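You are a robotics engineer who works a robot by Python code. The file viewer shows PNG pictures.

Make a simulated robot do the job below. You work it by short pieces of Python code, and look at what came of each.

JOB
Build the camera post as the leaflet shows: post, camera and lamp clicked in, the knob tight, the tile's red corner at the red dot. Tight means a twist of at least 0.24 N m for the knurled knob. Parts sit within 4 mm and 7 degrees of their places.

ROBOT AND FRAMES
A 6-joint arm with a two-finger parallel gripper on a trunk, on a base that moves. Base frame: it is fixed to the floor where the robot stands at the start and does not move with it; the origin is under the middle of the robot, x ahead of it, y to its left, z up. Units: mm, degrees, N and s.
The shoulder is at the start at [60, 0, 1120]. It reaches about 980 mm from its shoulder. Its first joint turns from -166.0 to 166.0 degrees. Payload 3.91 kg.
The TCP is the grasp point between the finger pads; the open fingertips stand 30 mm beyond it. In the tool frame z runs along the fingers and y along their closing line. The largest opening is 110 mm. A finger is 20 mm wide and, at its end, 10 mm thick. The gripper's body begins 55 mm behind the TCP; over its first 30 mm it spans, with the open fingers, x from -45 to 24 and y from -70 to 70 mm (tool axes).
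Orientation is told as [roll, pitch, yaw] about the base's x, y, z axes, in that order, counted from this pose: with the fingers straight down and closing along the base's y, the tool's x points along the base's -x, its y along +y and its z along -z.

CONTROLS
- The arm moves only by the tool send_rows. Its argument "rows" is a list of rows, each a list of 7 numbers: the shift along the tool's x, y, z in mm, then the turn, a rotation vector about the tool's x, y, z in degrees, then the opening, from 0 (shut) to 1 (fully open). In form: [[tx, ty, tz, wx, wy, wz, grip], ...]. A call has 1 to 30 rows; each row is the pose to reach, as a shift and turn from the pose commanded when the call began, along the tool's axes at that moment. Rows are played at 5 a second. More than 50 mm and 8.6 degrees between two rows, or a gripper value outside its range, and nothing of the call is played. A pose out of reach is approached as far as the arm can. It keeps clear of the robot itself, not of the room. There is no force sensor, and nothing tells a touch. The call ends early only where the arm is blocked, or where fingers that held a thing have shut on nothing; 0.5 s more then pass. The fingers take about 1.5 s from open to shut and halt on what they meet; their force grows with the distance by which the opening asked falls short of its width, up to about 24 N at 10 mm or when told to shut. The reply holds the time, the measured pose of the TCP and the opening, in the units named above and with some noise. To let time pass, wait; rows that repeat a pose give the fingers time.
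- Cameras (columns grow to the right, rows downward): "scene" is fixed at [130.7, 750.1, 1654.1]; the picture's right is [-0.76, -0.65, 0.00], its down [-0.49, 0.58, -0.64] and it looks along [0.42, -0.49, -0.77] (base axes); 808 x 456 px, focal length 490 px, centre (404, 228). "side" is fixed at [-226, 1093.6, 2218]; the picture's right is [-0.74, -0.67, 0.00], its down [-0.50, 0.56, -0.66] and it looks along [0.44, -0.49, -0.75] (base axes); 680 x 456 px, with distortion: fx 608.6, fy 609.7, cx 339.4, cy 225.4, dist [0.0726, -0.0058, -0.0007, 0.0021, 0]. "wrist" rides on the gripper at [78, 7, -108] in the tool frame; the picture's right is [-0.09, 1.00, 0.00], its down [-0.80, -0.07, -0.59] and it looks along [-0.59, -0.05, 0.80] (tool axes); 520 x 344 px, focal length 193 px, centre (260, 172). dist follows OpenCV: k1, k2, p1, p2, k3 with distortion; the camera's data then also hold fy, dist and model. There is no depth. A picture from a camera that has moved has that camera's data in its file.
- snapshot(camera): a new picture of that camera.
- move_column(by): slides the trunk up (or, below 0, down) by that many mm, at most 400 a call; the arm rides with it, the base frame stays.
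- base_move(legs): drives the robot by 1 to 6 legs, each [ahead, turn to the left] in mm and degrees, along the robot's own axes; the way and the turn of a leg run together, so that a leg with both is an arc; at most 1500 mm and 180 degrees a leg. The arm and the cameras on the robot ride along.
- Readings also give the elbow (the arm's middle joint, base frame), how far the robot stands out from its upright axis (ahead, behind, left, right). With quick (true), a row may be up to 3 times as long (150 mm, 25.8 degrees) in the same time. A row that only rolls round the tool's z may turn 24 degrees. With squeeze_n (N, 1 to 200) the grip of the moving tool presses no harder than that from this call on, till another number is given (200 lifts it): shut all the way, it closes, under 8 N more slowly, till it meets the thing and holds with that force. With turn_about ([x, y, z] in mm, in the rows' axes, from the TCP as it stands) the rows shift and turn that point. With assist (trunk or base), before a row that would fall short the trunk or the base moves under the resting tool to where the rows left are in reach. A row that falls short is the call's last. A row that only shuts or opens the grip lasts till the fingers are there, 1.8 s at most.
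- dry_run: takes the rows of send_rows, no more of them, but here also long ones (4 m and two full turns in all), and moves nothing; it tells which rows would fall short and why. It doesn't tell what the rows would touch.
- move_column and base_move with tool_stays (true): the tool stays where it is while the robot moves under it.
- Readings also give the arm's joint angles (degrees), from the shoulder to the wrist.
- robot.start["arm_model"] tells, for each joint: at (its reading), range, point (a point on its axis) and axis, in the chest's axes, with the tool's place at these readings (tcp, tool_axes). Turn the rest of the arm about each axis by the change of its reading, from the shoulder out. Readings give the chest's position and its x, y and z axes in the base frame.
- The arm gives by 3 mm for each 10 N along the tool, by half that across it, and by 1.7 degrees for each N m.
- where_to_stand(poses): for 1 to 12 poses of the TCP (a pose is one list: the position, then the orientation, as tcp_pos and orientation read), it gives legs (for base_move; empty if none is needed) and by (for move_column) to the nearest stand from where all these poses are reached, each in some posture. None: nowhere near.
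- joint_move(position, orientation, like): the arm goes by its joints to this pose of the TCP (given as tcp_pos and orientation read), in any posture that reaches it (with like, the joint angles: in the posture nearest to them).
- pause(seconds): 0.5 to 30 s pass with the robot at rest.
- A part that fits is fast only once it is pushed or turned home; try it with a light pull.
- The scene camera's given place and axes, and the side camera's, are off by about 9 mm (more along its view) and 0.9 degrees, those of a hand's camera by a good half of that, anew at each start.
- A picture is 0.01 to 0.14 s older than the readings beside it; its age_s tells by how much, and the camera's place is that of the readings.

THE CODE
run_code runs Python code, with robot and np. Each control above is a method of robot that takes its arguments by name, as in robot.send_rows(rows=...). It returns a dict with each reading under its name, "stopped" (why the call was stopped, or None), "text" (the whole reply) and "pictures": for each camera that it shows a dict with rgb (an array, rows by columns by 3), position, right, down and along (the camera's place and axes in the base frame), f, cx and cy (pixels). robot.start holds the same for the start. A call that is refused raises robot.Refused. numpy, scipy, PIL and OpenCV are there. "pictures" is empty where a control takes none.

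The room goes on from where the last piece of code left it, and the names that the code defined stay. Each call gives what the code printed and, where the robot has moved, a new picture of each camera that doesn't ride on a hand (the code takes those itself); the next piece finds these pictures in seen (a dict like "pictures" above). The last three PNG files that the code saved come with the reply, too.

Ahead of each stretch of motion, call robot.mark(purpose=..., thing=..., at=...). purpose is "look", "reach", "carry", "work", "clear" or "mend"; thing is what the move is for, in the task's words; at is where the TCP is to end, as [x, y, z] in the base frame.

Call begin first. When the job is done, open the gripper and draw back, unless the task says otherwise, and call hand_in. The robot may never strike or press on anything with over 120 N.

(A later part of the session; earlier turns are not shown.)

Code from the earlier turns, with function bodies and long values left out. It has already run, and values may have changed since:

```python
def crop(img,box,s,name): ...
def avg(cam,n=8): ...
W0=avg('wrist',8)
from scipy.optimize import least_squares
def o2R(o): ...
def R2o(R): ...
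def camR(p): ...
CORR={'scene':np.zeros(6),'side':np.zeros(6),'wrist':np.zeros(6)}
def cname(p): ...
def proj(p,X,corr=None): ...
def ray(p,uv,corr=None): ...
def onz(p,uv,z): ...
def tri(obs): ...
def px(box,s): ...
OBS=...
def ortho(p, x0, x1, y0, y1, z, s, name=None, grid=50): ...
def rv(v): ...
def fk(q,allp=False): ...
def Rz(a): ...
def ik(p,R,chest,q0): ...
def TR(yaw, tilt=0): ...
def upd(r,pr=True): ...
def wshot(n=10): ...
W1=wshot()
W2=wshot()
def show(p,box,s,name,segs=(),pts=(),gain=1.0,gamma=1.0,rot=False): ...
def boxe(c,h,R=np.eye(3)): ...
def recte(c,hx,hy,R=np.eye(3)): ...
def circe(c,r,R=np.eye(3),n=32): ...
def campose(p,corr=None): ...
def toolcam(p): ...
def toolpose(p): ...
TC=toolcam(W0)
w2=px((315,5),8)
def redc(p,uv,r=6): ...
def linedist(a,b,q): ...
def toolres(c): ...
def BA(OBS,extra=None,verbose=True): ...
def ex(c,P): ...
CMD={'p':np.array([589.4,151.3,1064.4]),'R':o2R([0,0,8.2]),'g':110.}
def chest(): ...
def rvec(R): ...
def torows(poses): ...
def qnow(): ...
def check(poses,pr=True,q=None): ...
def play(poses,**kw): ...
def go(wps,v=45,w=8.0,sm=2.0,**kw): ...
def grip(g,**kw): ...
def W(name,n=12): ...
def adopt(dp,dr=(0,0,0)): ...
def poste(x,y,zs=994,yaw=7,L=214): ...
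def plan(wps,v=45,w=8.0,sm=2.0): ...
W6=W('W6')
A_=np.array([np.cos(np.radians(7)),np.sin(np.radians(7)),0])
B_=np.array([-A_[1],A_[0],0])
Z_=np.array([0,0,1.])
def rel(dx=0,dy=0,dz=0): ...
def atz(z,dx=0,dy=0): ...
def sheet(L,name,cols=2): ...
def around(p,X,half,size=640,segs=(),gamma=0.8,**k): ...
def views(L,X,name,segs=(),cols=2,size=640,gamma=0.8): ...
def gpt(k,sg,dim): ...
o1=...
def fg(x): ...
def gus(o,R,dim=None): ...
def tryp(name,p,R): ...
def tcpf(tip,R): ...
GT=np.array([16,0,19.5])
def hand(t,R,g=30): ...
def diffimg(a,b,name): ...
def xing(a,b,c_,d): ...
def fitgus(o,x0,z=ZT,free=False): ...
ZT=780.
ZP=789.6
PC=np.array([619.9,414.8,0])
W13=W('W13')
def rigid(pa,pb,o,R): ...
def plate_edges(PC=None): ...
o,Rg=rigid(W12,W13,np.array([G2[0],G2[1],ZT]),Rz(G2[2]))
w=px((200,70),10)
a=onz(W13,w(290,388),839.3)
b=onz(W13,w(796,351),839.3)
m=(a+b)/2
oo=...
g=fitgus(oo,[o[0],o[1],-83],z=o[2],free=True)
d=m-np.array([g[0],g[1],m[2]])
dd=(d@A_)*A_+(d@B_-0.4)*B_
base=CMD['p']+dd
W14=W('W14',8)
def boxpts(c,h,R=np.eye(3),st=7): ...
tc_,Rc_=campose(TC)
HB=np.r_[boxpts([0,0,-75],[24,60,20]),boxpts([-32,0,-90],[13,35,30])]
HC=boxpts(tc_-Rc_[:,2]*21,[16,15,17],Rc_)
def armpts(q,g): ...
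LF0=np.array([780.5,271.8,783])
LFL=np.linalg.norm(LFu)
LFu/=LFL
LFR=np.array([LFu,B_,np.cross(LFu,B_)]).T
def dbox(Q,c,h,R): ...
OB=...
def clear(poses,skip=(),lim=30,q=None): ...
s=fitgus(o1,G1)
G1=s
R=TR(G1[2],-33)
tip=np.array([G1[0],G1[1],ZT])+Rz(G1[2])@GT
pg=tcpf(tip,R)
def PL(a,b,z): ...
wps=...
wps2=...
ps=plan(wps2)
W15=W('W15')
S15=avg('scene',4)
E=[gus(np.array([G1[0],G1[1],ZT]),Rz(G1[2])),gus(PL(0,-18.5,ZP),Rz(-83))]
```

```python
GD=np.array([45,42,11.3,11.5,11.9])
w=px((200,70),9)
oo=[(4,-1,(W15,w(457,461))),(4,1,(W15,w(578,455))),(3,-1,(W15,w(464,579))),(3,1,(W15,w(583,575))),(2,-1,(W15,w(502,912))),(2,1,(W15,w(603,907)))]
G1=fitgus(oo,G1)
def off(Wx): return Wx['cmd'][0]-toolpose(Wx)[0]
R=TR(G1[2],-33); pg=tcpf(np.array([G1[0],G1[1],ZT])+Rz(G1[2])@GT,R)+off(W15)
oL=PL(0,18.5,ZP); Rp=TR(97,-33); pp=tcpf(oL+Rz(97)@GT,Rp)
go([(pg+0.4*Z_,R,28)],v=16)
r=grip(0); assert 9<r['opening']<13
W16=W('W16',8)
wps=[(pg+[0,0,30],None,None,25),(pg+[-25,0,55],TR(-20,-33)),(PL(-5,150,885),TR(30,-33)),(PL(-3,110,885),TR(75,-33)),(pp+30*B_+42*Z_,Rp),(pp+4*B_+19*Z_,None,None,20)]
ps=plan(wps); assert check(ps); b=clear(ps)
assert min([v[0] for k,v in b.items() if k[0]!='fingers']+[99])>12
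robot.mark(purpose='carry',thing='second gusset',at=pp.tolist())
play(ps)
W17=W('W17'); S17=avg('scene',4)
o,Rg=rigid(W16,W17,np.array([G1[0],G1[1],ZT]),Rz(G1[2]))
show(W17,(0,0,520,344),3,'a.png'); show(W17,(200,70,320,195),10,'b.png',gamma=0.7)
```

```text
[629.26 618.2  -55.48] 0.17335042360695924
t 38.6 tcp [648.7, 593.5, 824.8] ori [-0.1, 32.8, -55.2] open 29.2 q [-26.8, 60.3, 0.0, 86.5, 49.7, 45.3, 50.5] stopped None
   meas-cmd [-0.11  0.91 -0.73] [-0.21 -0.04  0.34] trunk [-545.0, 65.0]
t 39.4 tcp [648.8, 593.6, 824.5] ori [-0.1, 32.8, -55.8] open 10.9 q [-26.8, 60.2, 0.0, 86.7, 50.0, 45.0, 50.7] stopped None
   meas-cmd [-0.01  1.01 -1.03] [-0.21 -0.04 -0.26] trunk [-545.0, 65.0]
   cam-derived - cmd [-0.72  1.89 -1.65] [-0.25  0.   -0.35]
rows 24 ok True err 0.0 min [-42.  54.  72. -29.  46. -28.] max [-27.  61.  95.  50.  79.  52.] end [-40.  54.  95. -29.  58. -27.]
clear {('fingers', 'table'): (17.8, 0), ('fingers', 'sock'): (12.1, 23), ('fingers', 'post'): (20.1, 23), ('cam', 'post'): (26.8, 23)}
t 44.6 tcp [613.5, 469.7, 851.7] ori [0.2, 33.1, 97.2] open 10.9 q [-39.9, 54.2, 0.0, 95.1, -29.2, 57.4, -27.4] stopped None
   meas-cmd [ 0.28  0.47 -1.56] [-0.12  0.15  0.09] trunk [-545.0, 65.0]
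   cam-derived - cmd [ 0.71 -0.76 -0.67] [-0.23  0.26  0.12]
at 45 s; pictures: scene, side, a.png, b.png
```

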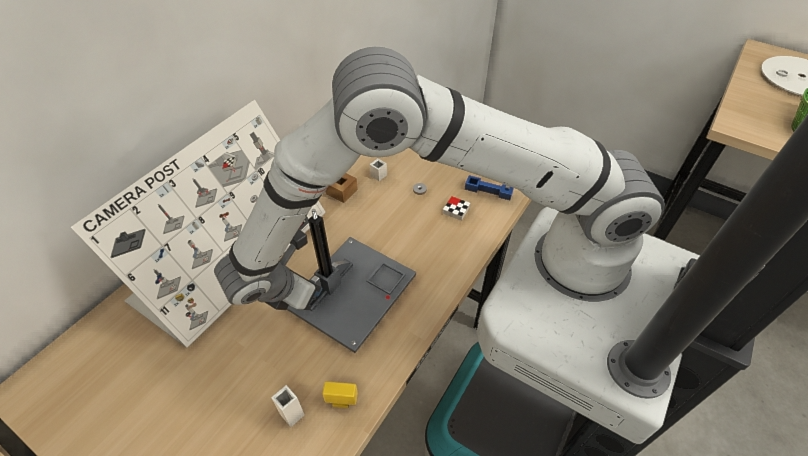

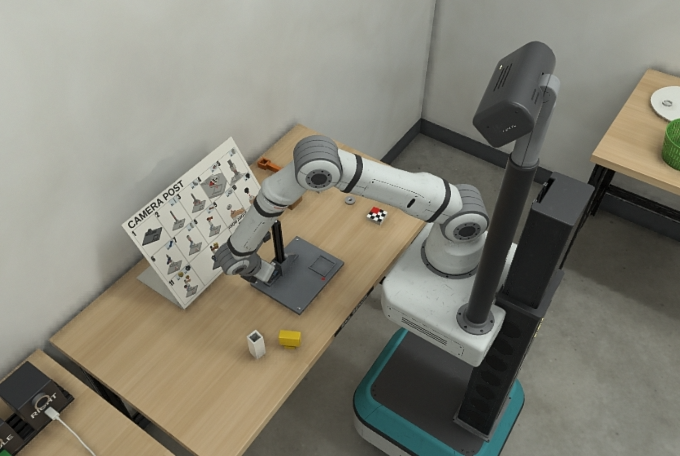

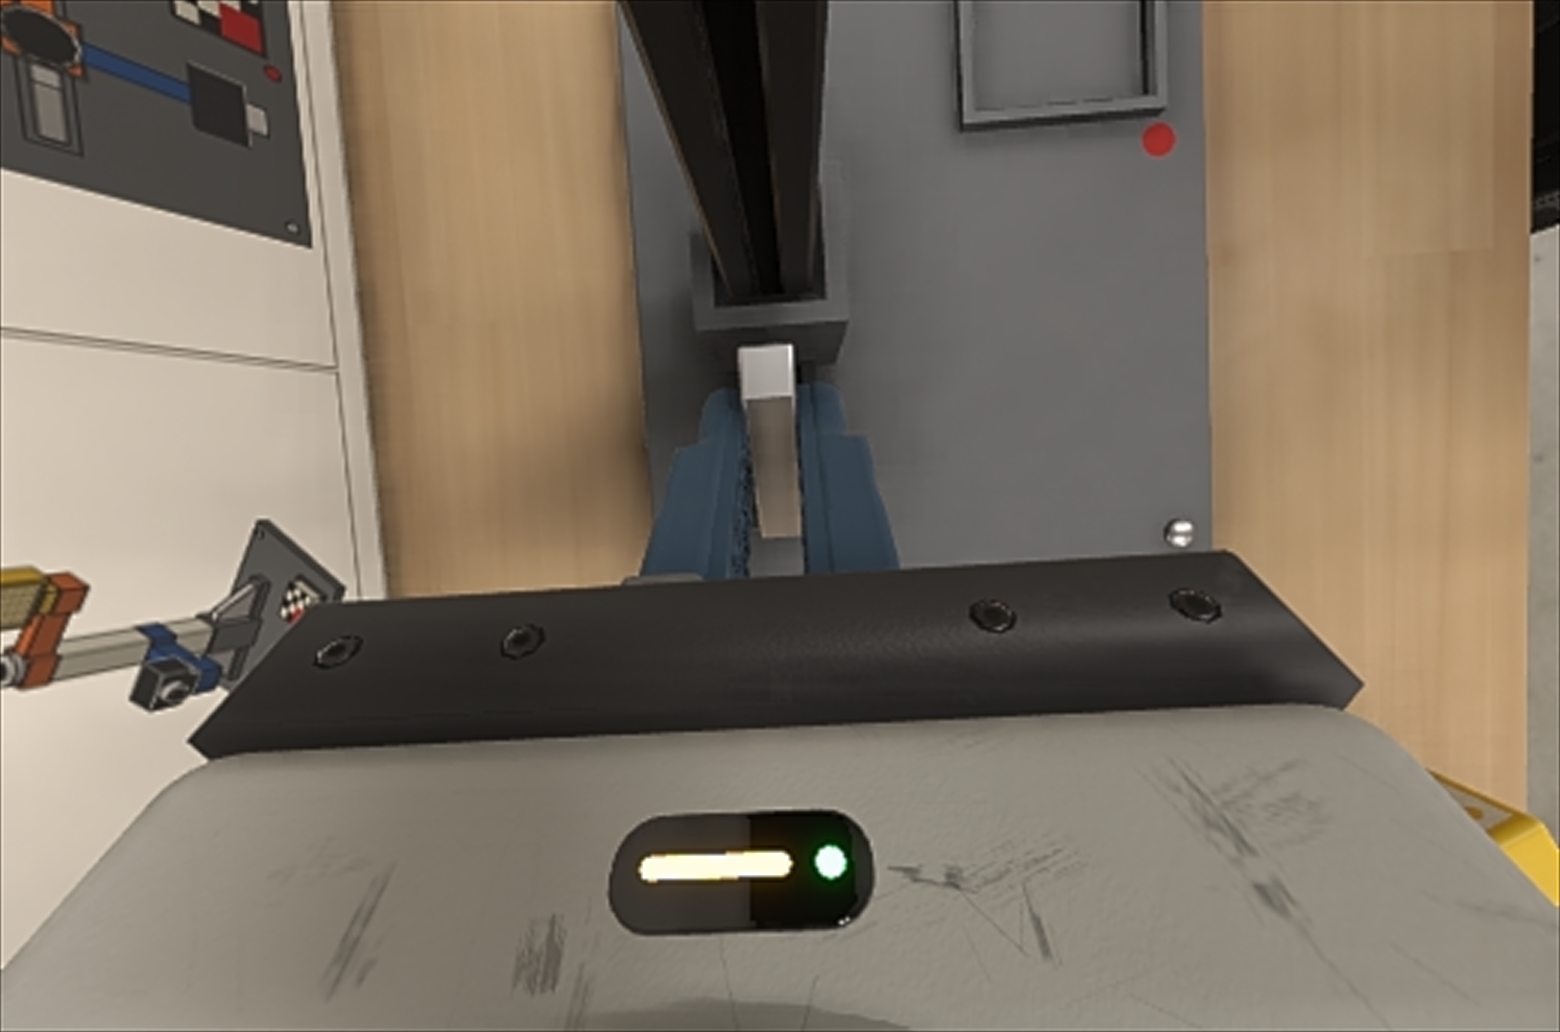

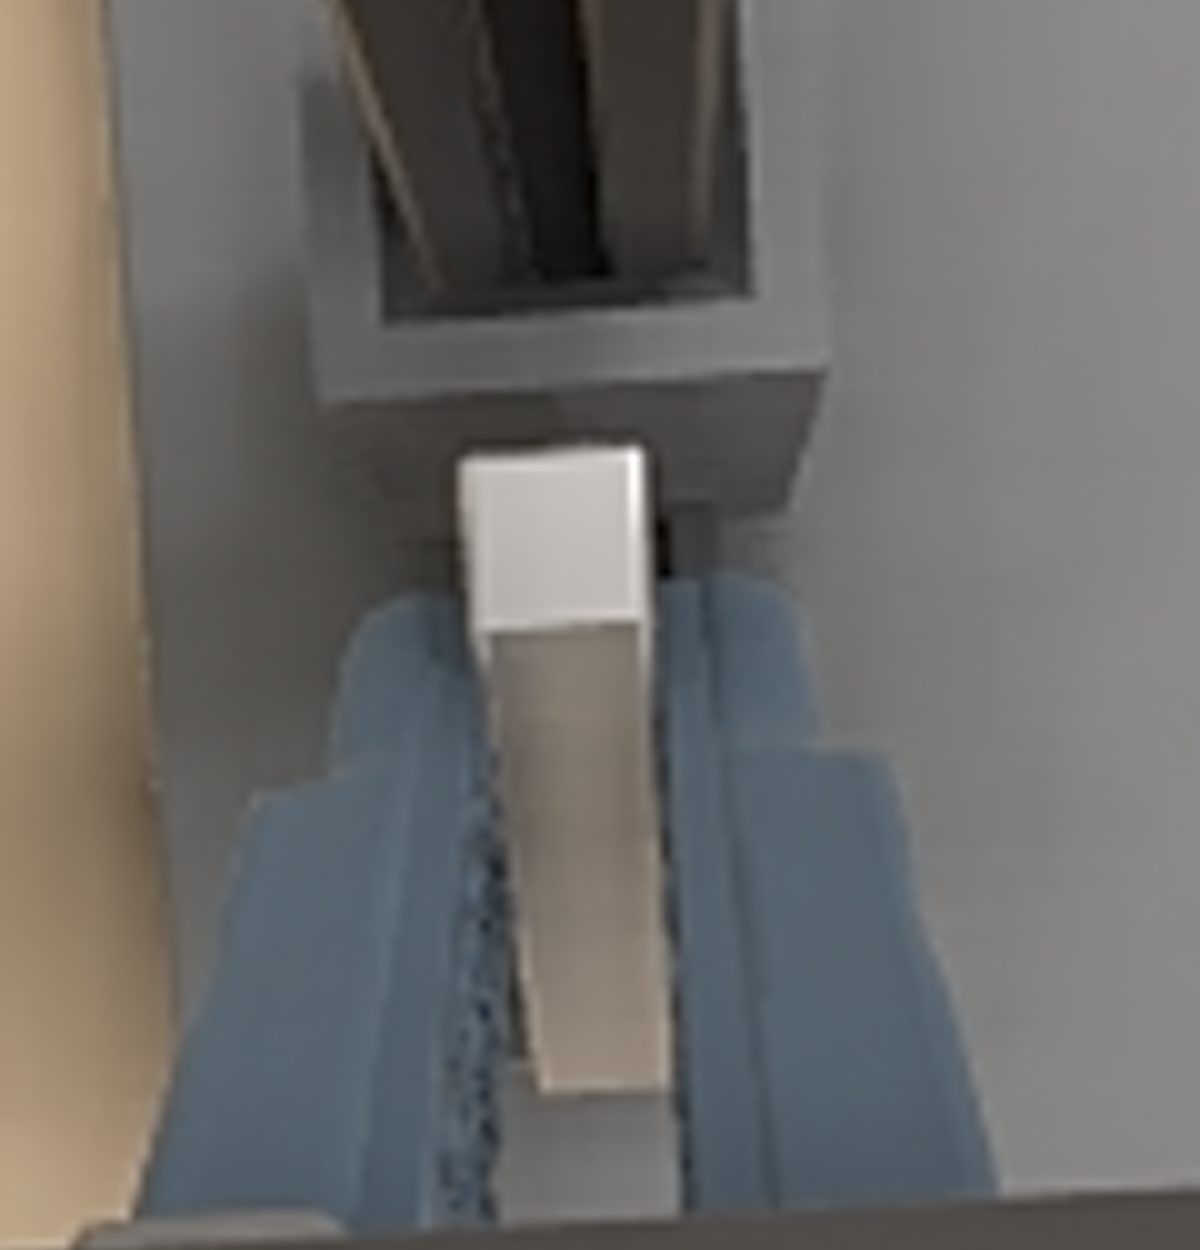

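```python
w=px((200,70),10)
a=onz(W17,w(319,405),839.3); b=onz(W17,w(832,366),839.3); m=(a+b)/2; print(a,b,np.linalg.norm(a-b),np.degrees(np.arctan2(*(a-b)[1::-1])))
oo=[(4,-1,(W17,w(458,458))),(4,1,(W17,w(644,445))),(3,-1,(W17,w(471,636))),(3,1,(W17,w(654,622))),(2,-1,(W17,w(537,1096))),(2,1,(W17,w(673,1090)))]
g=fitgus(oo,[o[0],o[1],97],z=o[2],free=True); print(o)
d=m-np.array([g[0],g[1],m[2]]); print('wall - gusset: a',d@A_,'b',d@B_)
dd=(d@A_)*A_+(d@B_+0.5)*B_
assert abs(d@A_)<3 and 2<-d@B_<9
base=CMD['p']+dd
r=go([(base-2*Z_,),base-19.5*Z_],v=7)
W18=W('W18',8); S18=avg('scene',4)
show(W18,(200,70,320,195),8,'b.png',gamma=0.7)
vt=views([(W2,28),(W0,20),(S18,18),(W6,36)],[549,63,793],'a.png',gamma=1)
vf=views([(W13,45),(W17,50),(W2,32),(W1,28)],[540,328,793],'c.png',gamma=0.8)
```

```text
[635.3  433.22 839.3 ] [599.24 428.69 839.3 ] 36.34595404213159 7.15873622731438
[617.79 438.31  96.7   44.64  11.43  11.82] 0.2076934040944289
[619.62 438.44 808.9 ]
wall - gusset: a -1.4075414466403027 b -7.241445888324995
t 45.9 tcp [613.6, 463.2, 835.3] ori [-0.1, 33.1, 97.1] open 10.9 q [-39.5, 55.8, 0.0, 95.5, -30.1, 55.7, -26.3] stopped None
   meas-cmd [0.96 0.83 1.54] [-0.09 -0.1   0.15] trunk [-545.0, 65.0]
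   cam-derived - cmd [-0.4  -0.2   1.16] [-0.1   0.08  0.06]
at 46 s; pictures: scene, side, b.png, a.png, c.png
```

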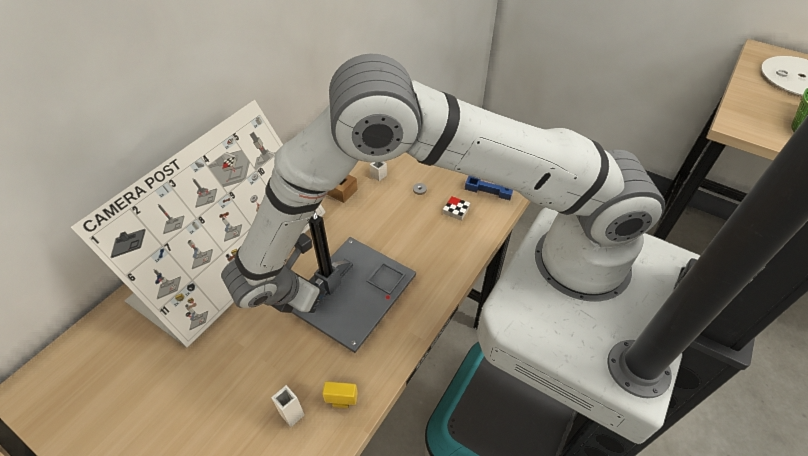

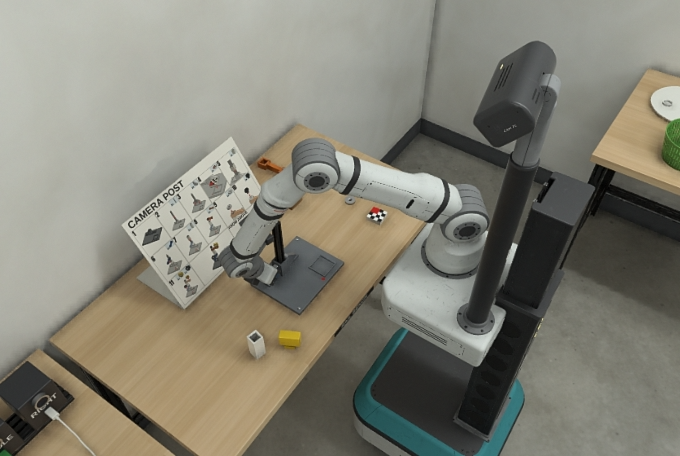

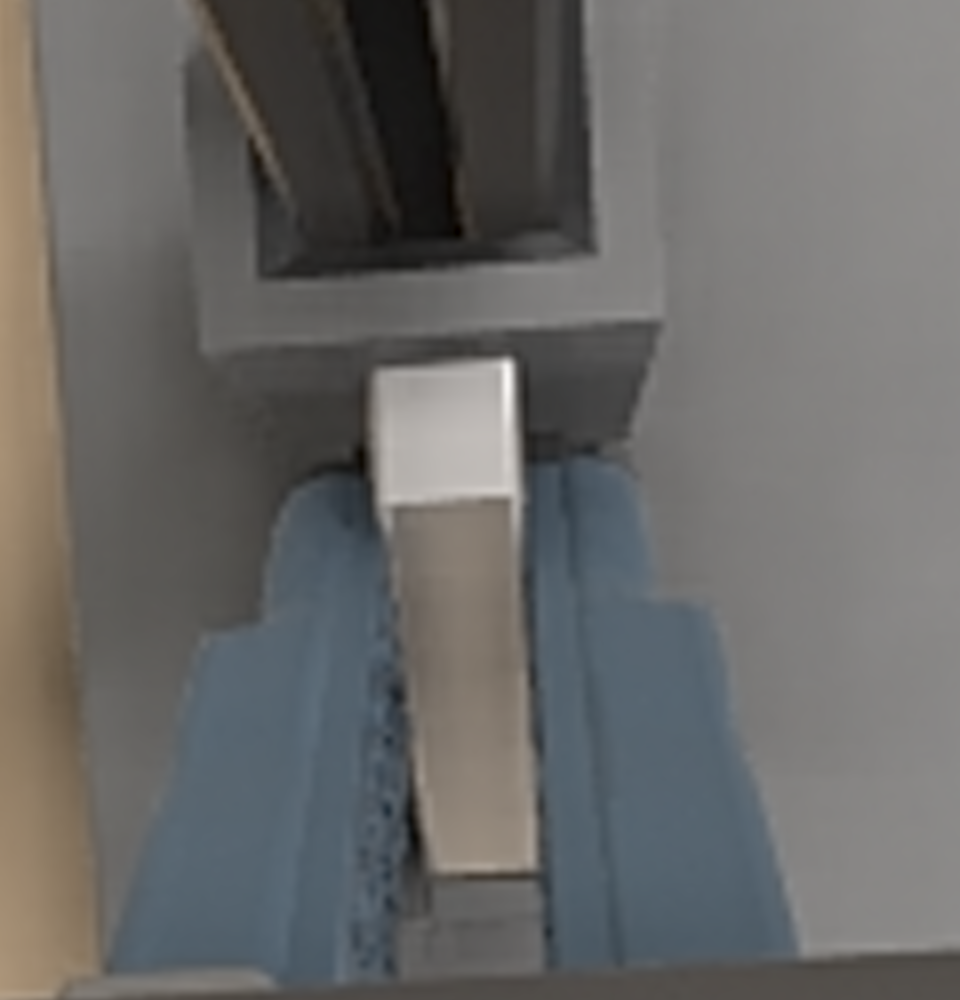

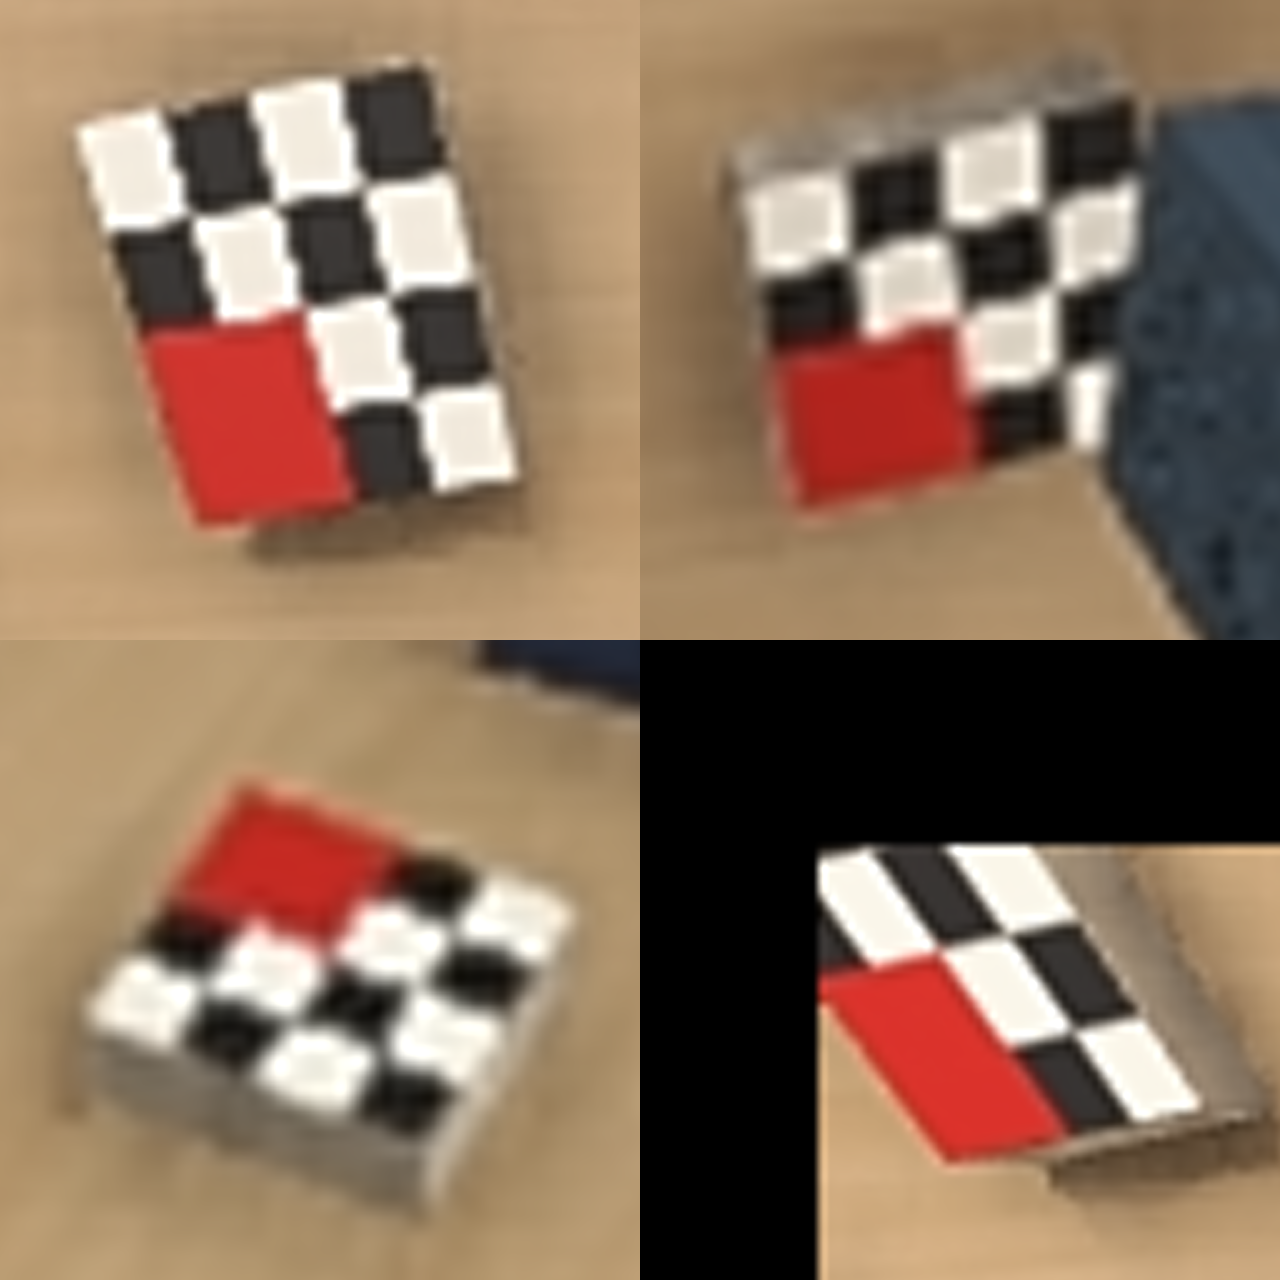

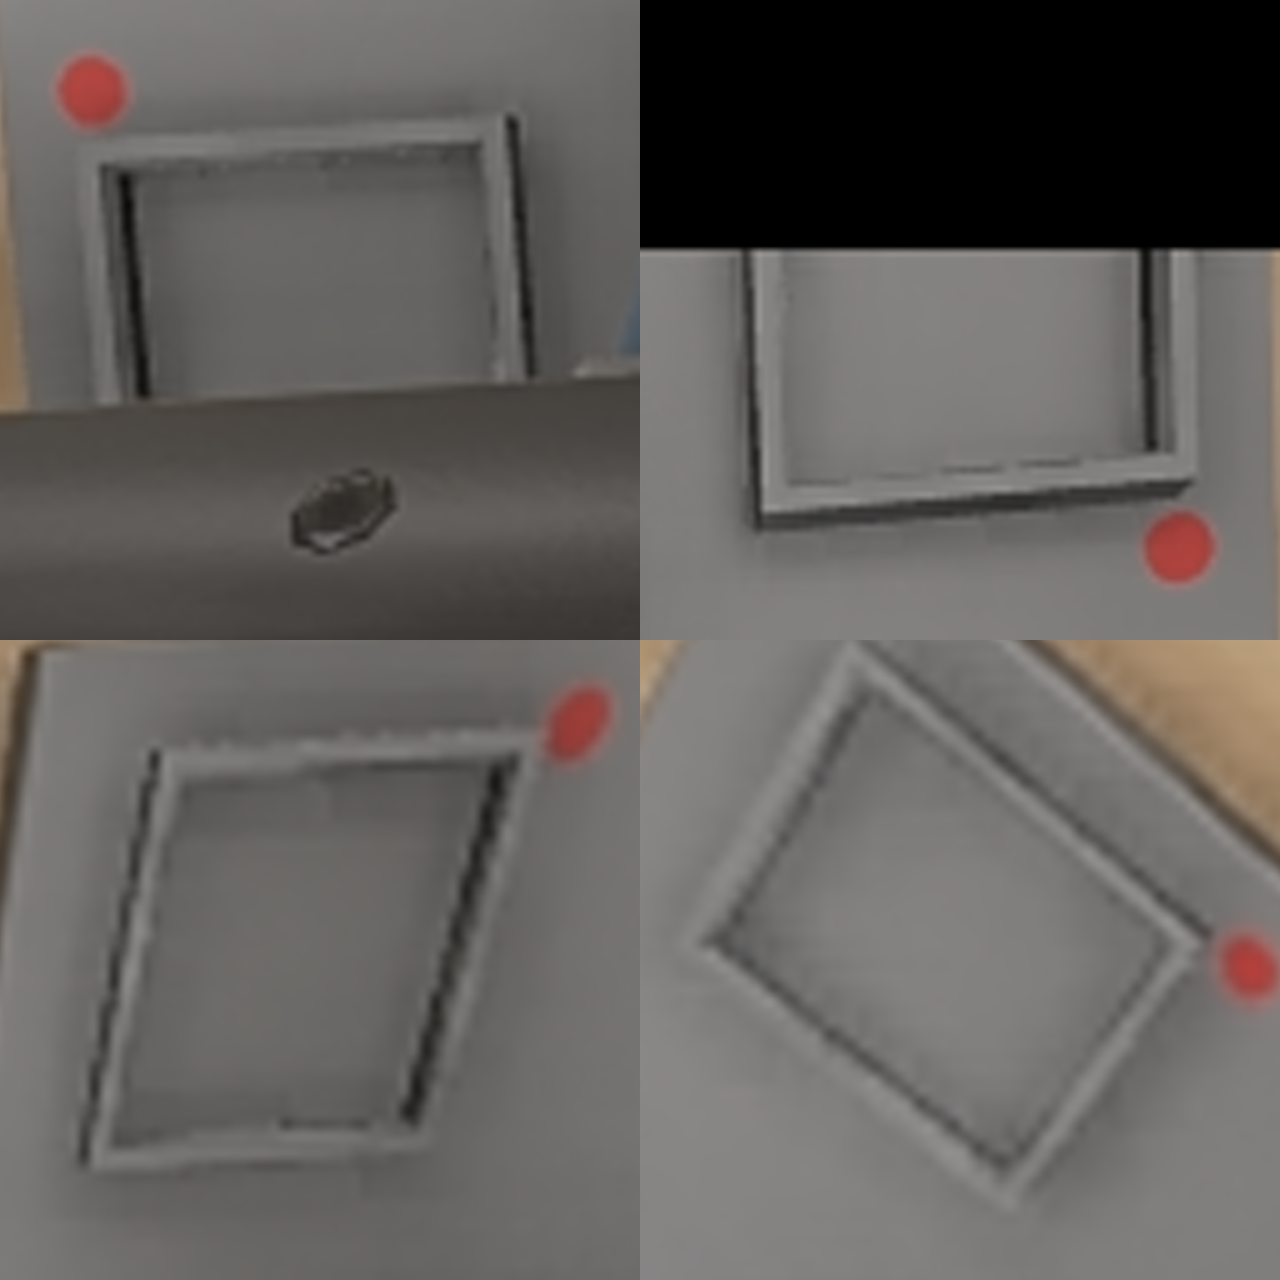

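```python
import inspect
OBS['fr_nl']=[vf(100,164),vf(1175,452),vf(521,754)]
OBS['fr_fl']=[vf(481,141),vf(784,486),vf(416,1127),vf(1010,1178)]
OBS['fr_nr']=[vf(180,783),vf(862,679)]
OBS['fr_fr']=[vf(108,1150),vf(700,940)]
for p,uv in (vf(93,91),vf(1179,547),(W15,np.array([121,807])/3)): OBS['dot'].append((p,redc(p,uv,7)))
w=px((200,70),10)
OBS['sock_nr']=[(W13,w(290,388)),(W2,w2(696,793))]; OBS['sock_nl']=[(W17,w(832,366)),(W2,w2(870,783))]
OBS['pl_fl']+=[(W13,np.array([340,58])/3)]; OBS['pl_bl']+=[(W13,np.array([895,5.5])/3)]
PSD=np.array([.6,.6,.6,.1,.1,.1])
def BA(OBS,extra=None,verbose=True):
    keys=list(OBS); X0=np.array([tri(OBS[k]) for k in keys])
    ids=sorted({p['id'] for k in keys for p,uv in OBS[k] if p.get('id')}); names=['scene','side','wrist']+ids; n=6*len(names)
    def un(x): return dict(zip(names,x[:n].reshape(-1,6))),dict(zip(keys,x[n:].reshape(-1,3)))
    pics={}
    for i,k in enumerate(keys):
        for p,uv in OBS[k]:
            e=pics.setdefault(id(p),(p,[],[])); e[1].append(i); e[2].append(uv)
    def f(x):
        c,P=un(x); r=[]; X=x[n:].reshape(-1,3)
        for p,ii,uv in pics.values(): r.append(((proj(p,X[ii],c)-np.array(uv))/0.3).ravel())
        r.append(x[:6]/np.array([6,6,9,.55,.55,.55])); r.append(x[6:12]/np.array([6,6,9,.55,.55,.55])); r.append(x[12:18]/np.array([3,3,5,.35,.35,.35]))
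        for i in ids: r.append(c[i]/PSD)
        r.append(toolres(c))
        if extra: r.append(np.atleast_1d(extra(c,P)))
        return np.concatenate(r)
    s=least_squares(f,np.r_[np.concatenate([CORR.get(k,np.zeros(6)) for k in names]),X0.ravel()],loss='soft_l1',f_scale=2)
    c,P=un(s.x); sd=np.sqrt(np.diag(np.linalg.inv(s.jac.T@s.jac)))
    for k in names: print(k,c[k])
    print('cost',s.cost,'sd wrist',sd[12:18],'tool',toolres(c))
    for i,k in enumerate(keys): print(k,P[k],round(max(np.abs(proj(p,P[k],c)-uv).max() for p,uv in OBS[k]),1))
    return c,P
c,P=BA(OBS,ex); CORR.update(c)
FC=np.mean([P[k] for k in('fr_nl','fr_fl','fr_nr','fr_fr')],0); print(FC,(FC-P['sock'])@A_,(FC-P['sock'])@B_)
def fitplane(obs,x0,z,scale=True):
    # obs: (local xyz,(pic,uv))
    f=lambda x:np.concatenate([proj(p,np.array([x[0],x[1],z])+Rz(x[2])@(np.array(l,float)*([x[3],x[3],1] if scale else 1)))-uv for l,(p,uv) in obs])
    s=least_squares(f,np.r_[x0,1] if scale else x0); print('fit',s.x.round(3).tolist(),round(np.std(s.fun),2)); return s.x
T_=fitplane([([-24,-24,0],vt(74,127)),([-24,24,0],vt(432,61)),([24,24,0],vt(520,478)),([24,-24,0],vt(197,529)),([0,0,0],vt(305,312)),([-12,-12,0],vt(191,220)),([12,12,0],vt(414,398)),([0,12,0],vt(388,297)),([-12,12,0],vt(365,192))],[549,63,10],794)
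```

```text
scene [-1.01 -0.83  1.44  0.1   0.04 -0.02]
side [-2.58 -3.75 -5.56 -0.36  0.1   0.53]
wrist [-0.12  6.12  8.04  0.29  0.59 -0.55]
W0 [ 0.1  -0.43  0.23 -0.02  0.   -0.05]
W1 [ 0.08 -0.19  0.08  0.01  0.04 -0.06]
W10 [ 0.19  0.43  0.02  0.01 -0.03  0.02]
W13 [-0.11 -0.19  0.38  0.06  0.05  0.09]
W15 [ 1.33 -0.22 -0.45  0.04 -0.06  0.14]
W17 [-0.25  0.69 -0.56  0.05 -0.01 -0.05]
W2 [-0.28  0.67  0.64  0.05  0.01  0.03]
W3 [-1.   -0.12 -0.69  0.03  0.02 -0.04]
W6 [ 0.11 -0.52  0.23 -0.19 -0.02  0.06]
cost 92.53461817382585 sd wrist [0.15 0.35 0.48 0.08 0.07 0.05] tool [ 0.32 -1.2   1.06  0.03  0.01 -1.17 -0.39  0.32 -0.22  1.17  0.25 -1.28  0.25 -0.61  0.23 -0.21]
pl_br [678.11 292.19 790.99] 0.7
pl_fr [502.01 270.82 790.73] 0.6
pl_fl [475.87 486.46 790.76] 0.6
pl_bl [652.05 507.89 790.9 ] 0.6
dot [505.55 357.68 791.24] 0.6
sock [618.83 414.97 840.11] 0.4
washer [657.37  65.07 787.07] 0.2
tilered [562.52  52.36 794.93] 0.2
bluehole [563.94 -28.11 801.07] 0.3
posttip [ 800.71  195.38 1018.06] 0.6
spS [770.42  92.41 818.59] 0.3
spL [479.04 641.84 860.17] 0.0
hold_nl_top [768.83 219.6  822.38] 0.5
knobtop [820.15   5.98 803.46] 0.2
spS_a [785.86 107.77 818.57] 0.5
spS_b [785.57  77.14 819.23] 0.6
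spS_c [755.46  77.48 818.15] 0.8
hold_nr_top [776.86 164.34 817.34] 0.7
post_fl [809.03 206.13 995.23] 0.0
post_nr [791.72 184.43 995.65] 0.7
camtop [909.86 -14.37 817.93] 0.1
orring [986.76 135.1  799.42] 0.1
g2top [690.66   8.77 822.13] 0.0
leaf_br [779.93 271.62 784.49] 0.6
sock_nr [603.89 394.63 840.57] 0.0
sock_nl [599.17 430.08 840.67] 0.2
slotR [626.64 351.3  800.93] 0.4
slotL [610.86 477.34 800.47] 0.2
bl1 [543.31 -18.79 800.31] 0.1
bl3 [584.61 -37.67 801.27] 0.1
bl4 [554.37 -48.37 801.2 ] 0.1
tile_rc [577.09  42.81 794.71] 0.1
fr_nl [510.12 347.68 796.14] 0.1
fr_fl [562.73 353.94 795.29] 0.4
fr_nr [517.57 295.34 795.76] 0.0
fr_fr [569.42 300.66 795.52] 0.4
[539.96 324.41 795.68] -89.3175300097975 -80.27277515167779
fit [548.04, 61.648, 11.849, 1.041] 0.16
at 46 s; pictures: none, as the robot has not moved
```

```python
ZT=780.6; ZP=790.7; PC=np.array([619.4,414.6,0]); FC=PL(-90,-80,0)
R=TR(T_[2]+90); pg=np.array([T_[0],T_[1],ZT+7+30])
wps=[(PL(0,62,885),None,28,25),(PL(-95,55,900),TR(97,-28),35),(PL(-120,-20,900),TR(98,-15),50),(PL(-118,-200,900),R,72),(pg+[0,0,32],R,72,35)]
ps=plan(wps); assert check(ps); b=clear(ps)
assert min([v[0] for k,v in b.items() if k[0]!='fingers']+[99])>15
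robot.mark(purpose='clear',thing='second gusset',at=PL(0,62,885).tolist())
play([(CMD['p']+1*Z_,CMD['R'],26)])
robot.mark(purpose='reach',thing='tile',at=pg.tolist())
go(wps)
W19=W('W19'); S19=avg('scene',4)
E=[boxe([T_[0],T_[1],ZT+7],[25,25,7],Rz(T_[2])),gus(PL(0,-18.5,ZP),Rz(-83))+gus(PL(0,18.5,ZP),Rz(97))]
show(W19,(0,0,520,344),3,'a.png'); show(W19,(190,70,330,170),9,'b.png',E[:1],gamma=1); views([(S19,35)],PL(0,0,810),'c.png',E,cols=1,size=800)
```

```text
rows 17 ok True err 0.0 min [ -44.   26.   95.  -30.    6. -118.] max [ 24.  55. 144.   0.  59. -25.] end [  24.   37.  138.   -0.    6. -118.]
clear {('fingers', 'post'): (13.8, 0), ('fingers', 'sock'): (5.8, 0), ('fingers', 'table'): (27.1, 0), ('cam', 'post'): (20.2, 0), ('cam', 'stud'): (26.8, 0)}
t 46.7 tcp [612.7, 463.2, 831.4] ori [0.1, 33.0, 97.2] open 26.0 q [-39.5, 55.9, 0.0, 95.5, -30.1, 55.5, -26.3] stopped None
   meas-cmd [ 0.06  0.83 -3.36] [-0.01  0.08  0.15] trunk [-545.0, 65.0]
t 50.5 tcp [546.9, 62.3, 849.5] ori [0.1, 0.0, 102.0] open 72.6 q [24.5, 36.6, 0.0, 138.0, -0.3, 5.5, -118.0] stopped None
   meas-cmd [-1.14  0.65 -0.1 ] [-0.02  0.1   0.15] trunk [-545.0, 65.0]
   cam-derived - cmd [-0.42  0.18 -2.21] [-0.01  0.01  0.08]
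at 50 s; pictures: scene, side, a.png, b.png, c.png
```

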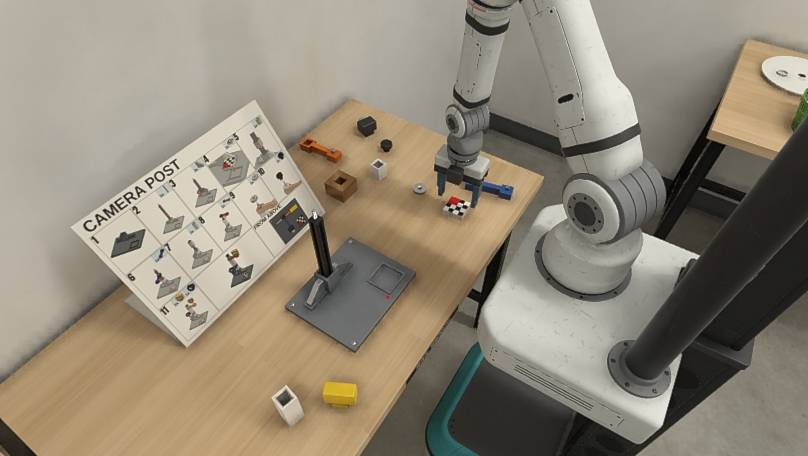

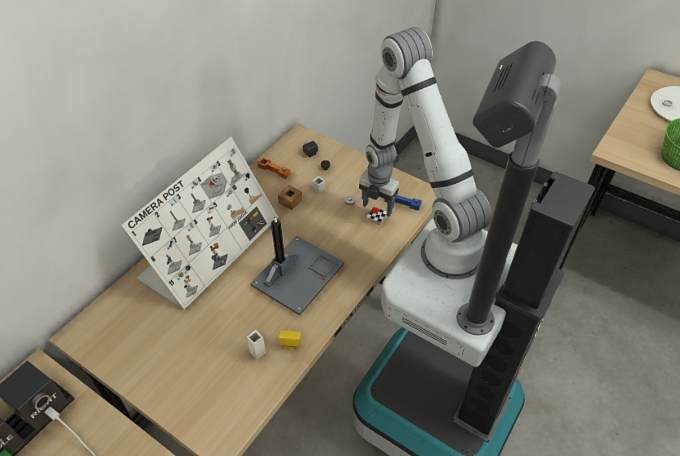

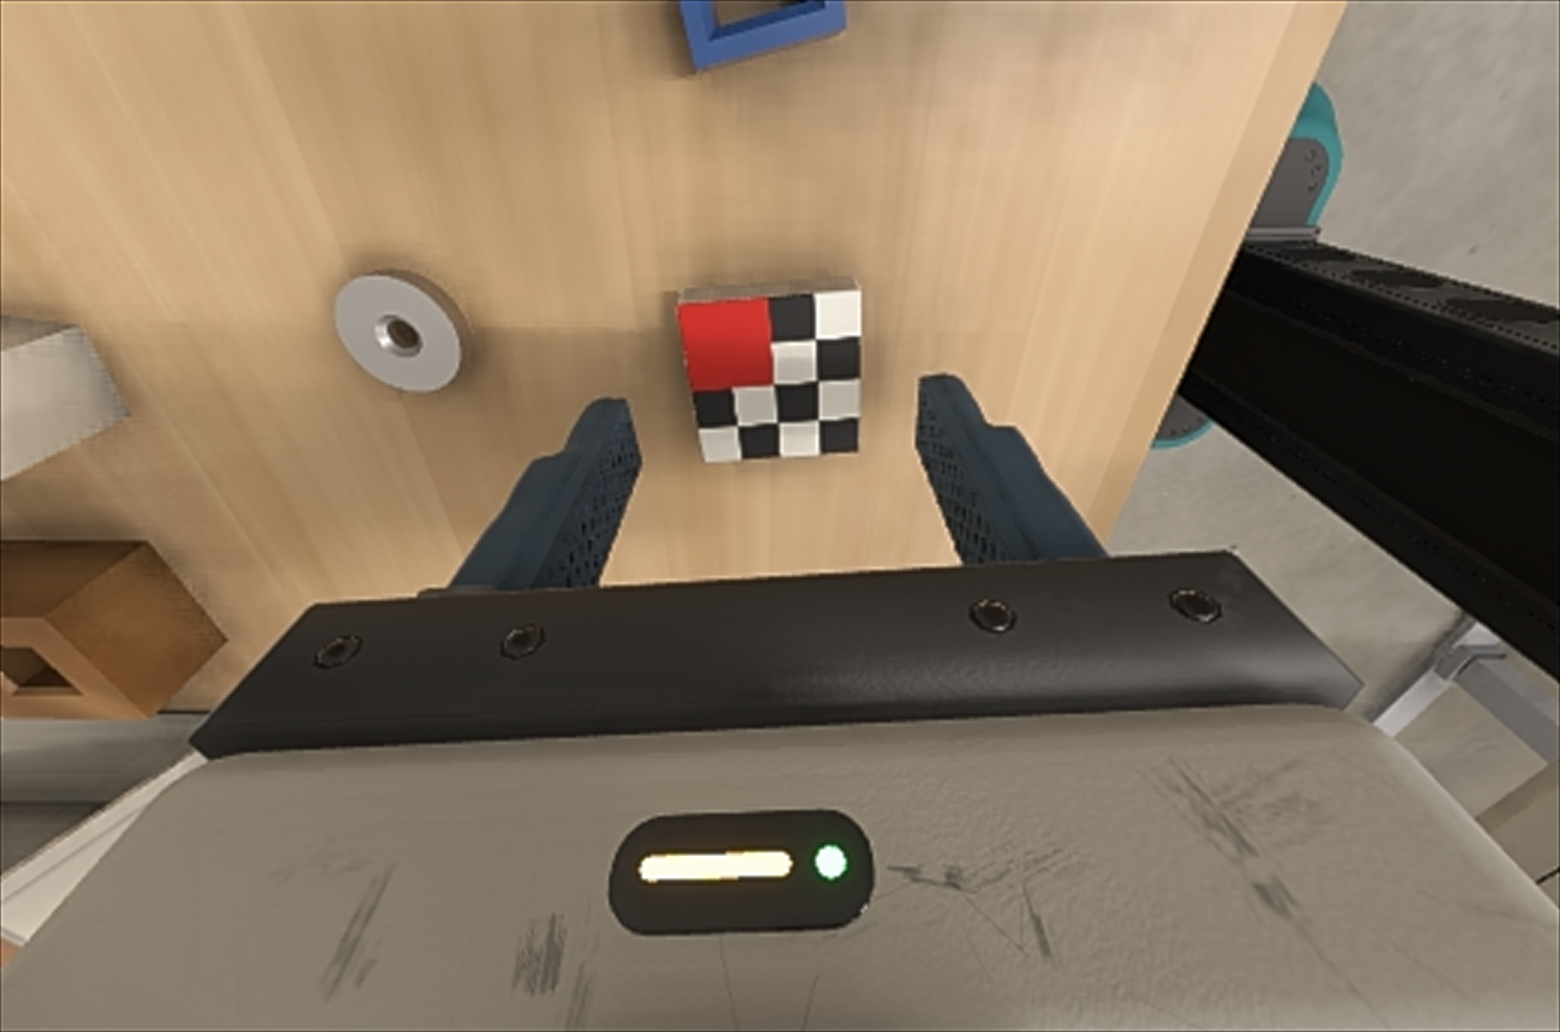

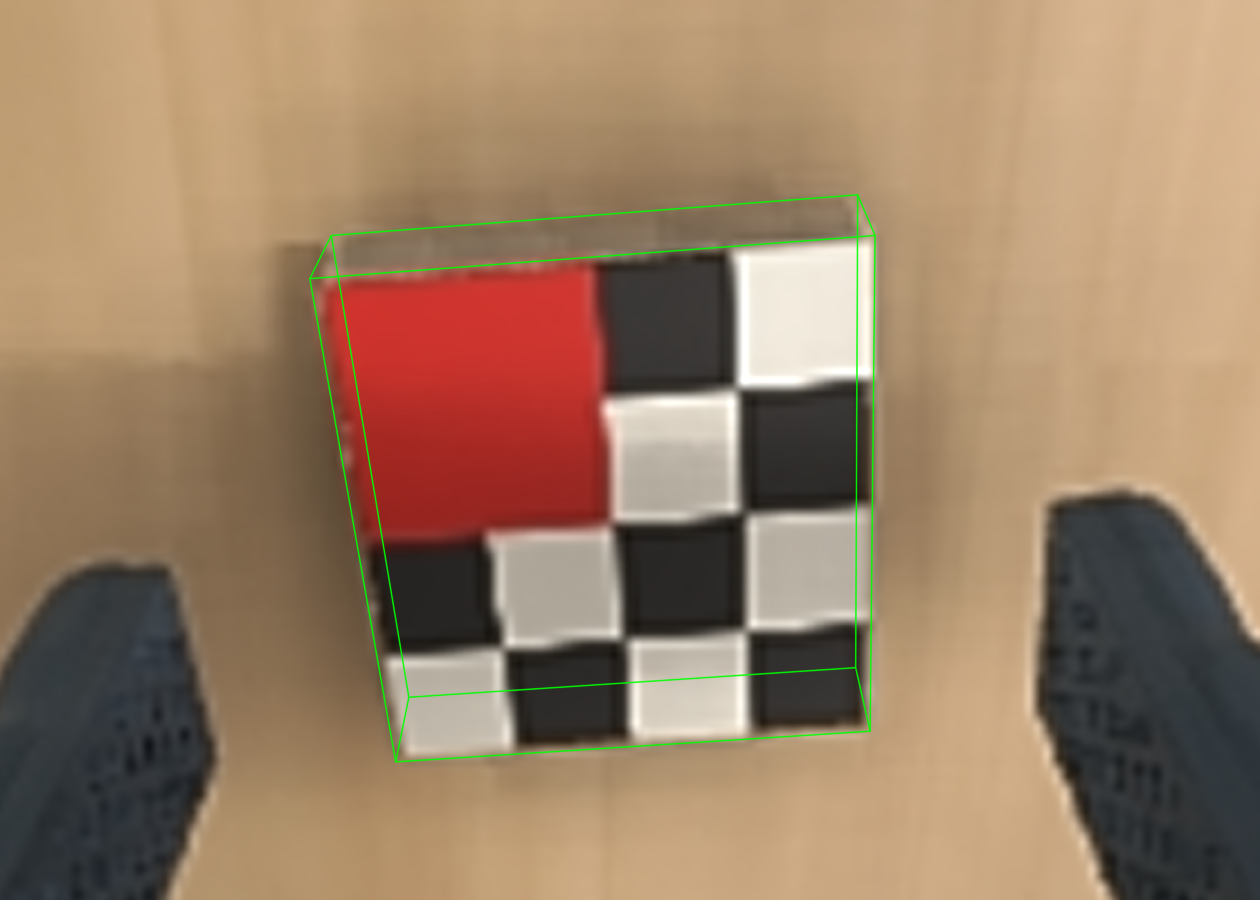

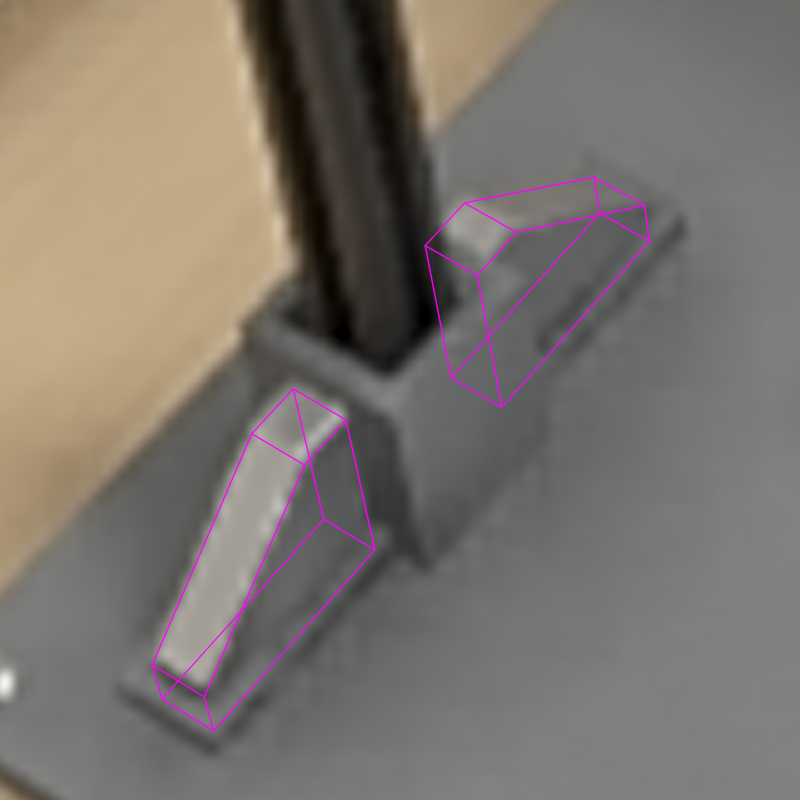

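```python
def torows(poses):
    out=[]; prev=np.zeros(3)
    for p,R,g in poses:
        v=np.degrees(rvec(CMD['R'].T@R)); n=np.linalg.norm(v)
        if n>1:
            v2=v*(n-360)/n
            if np.linalg.norm(v2-prev)<np.linalg.norm(v-prev): v=v2
        prev=v; out.append([*map(float,CMD['R'].T@(p-CMD['p'])),*map(float,v),float(np.clip(g/110,0,1))])
    return out
adopt([0,0,-1.0])
go([(pg+[0.2,-0.2,0],R,64)],v=16)
r=grip(0); assert 46<r['opening']<52
W20=W('W20',8)
pp=FC+(ZP+37)*Z_
wps=[(pg+[0,0,25],None,None,25),([545,140,885],TR(35)),([540,250,885],TR(-40)),(pp+22*Z_,TR(-83)),(pp+13*Z_,None,None,15)]
ps=plan(wps); assert check(ps); b=clear(ps)
assert min([v[0] for k,v in b.items() if k[0]!='fingers']+[99])>15
robot.mark(purpose='carry',thing='tile',at=pp.tolist())
play(ps)
W21=W('W21'); S21=avg('scene',4)
o,Rg=rigid(W20,W21,np.array([T_[0],T_[1],ZT+7]),Rz(T_[2]))
E=[boxe(o,[25,25,7],Rg),recte(FC+795.7*Z_,26.5,26.5,Rz(7))+recte(FC+795.7*Z_,29.5,29.5,Rz(7))+circe(PL(-120,-43,ZP+.3),4.5)]
show(W21,(0,0,520,344),3,'a.png'); show(W21,(190,70,330,180),9,'b.png',E,gamma=0.8); views([(S21,30)],FC+800*Z_,'c.png',E,cols=1,size=800)
```

```text
t 51.6 tcp [548.4, 61.5, 817.4] ori [0.1, 0.0, 102.0] open 65.1 q [24.5, 42.1, 0.0, 136.6, -2.2, 1.4, -116.1] stopped None
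   meas-cmd [ 0.16  0.05 -0.2 ] [-0.02  0.1   0.15] trunk [-545.0, 65.0]
t 52.7 tcp [548.6, 61.5, 817.5] ori [0.1, 0.0, 102.0] open 48.9 q [24.5, 42.1, 0.0, 136.5, -2.3, 1.5, -116.0] stopped None
   meas-cmd [ 0.36  0.05 -0.1 ] [-0.02  0.1   0.15] trunk [-545.0, 65.0]
   cam-derived - cmd [ 0.69  0.06 -0.37] [-0.07  0.11  0.15]
rows 27 ok True err 0.0 min [ -19.   29.  134.   -0.    2. -118.] max [ 24.  41. 142.   0.  10. 111.] end [-19.  39. 134.   0.   7. 111.]
clear {('fingers', 'table'): (10.9, 0)}
t 58.5 tcp [539.7, 323.3, 841.7] ori [-0.1, 0.2, -82.8] open 48.9 q [-19.1, 38.6, 0.0, 134.6, 2.3, 6.9, 107.8] stopped None
   meas-cmd [-0.12 -0.93  1.  ] [0.19 0.12 0.2 ] trunk [-545.0, 65.0]
   cam-derived - cmd [-0.13  0.86  0.11] [0.28 0.11 0.25]
at 59 s; pictures: scene, side, a.png, b.png, c.png
```

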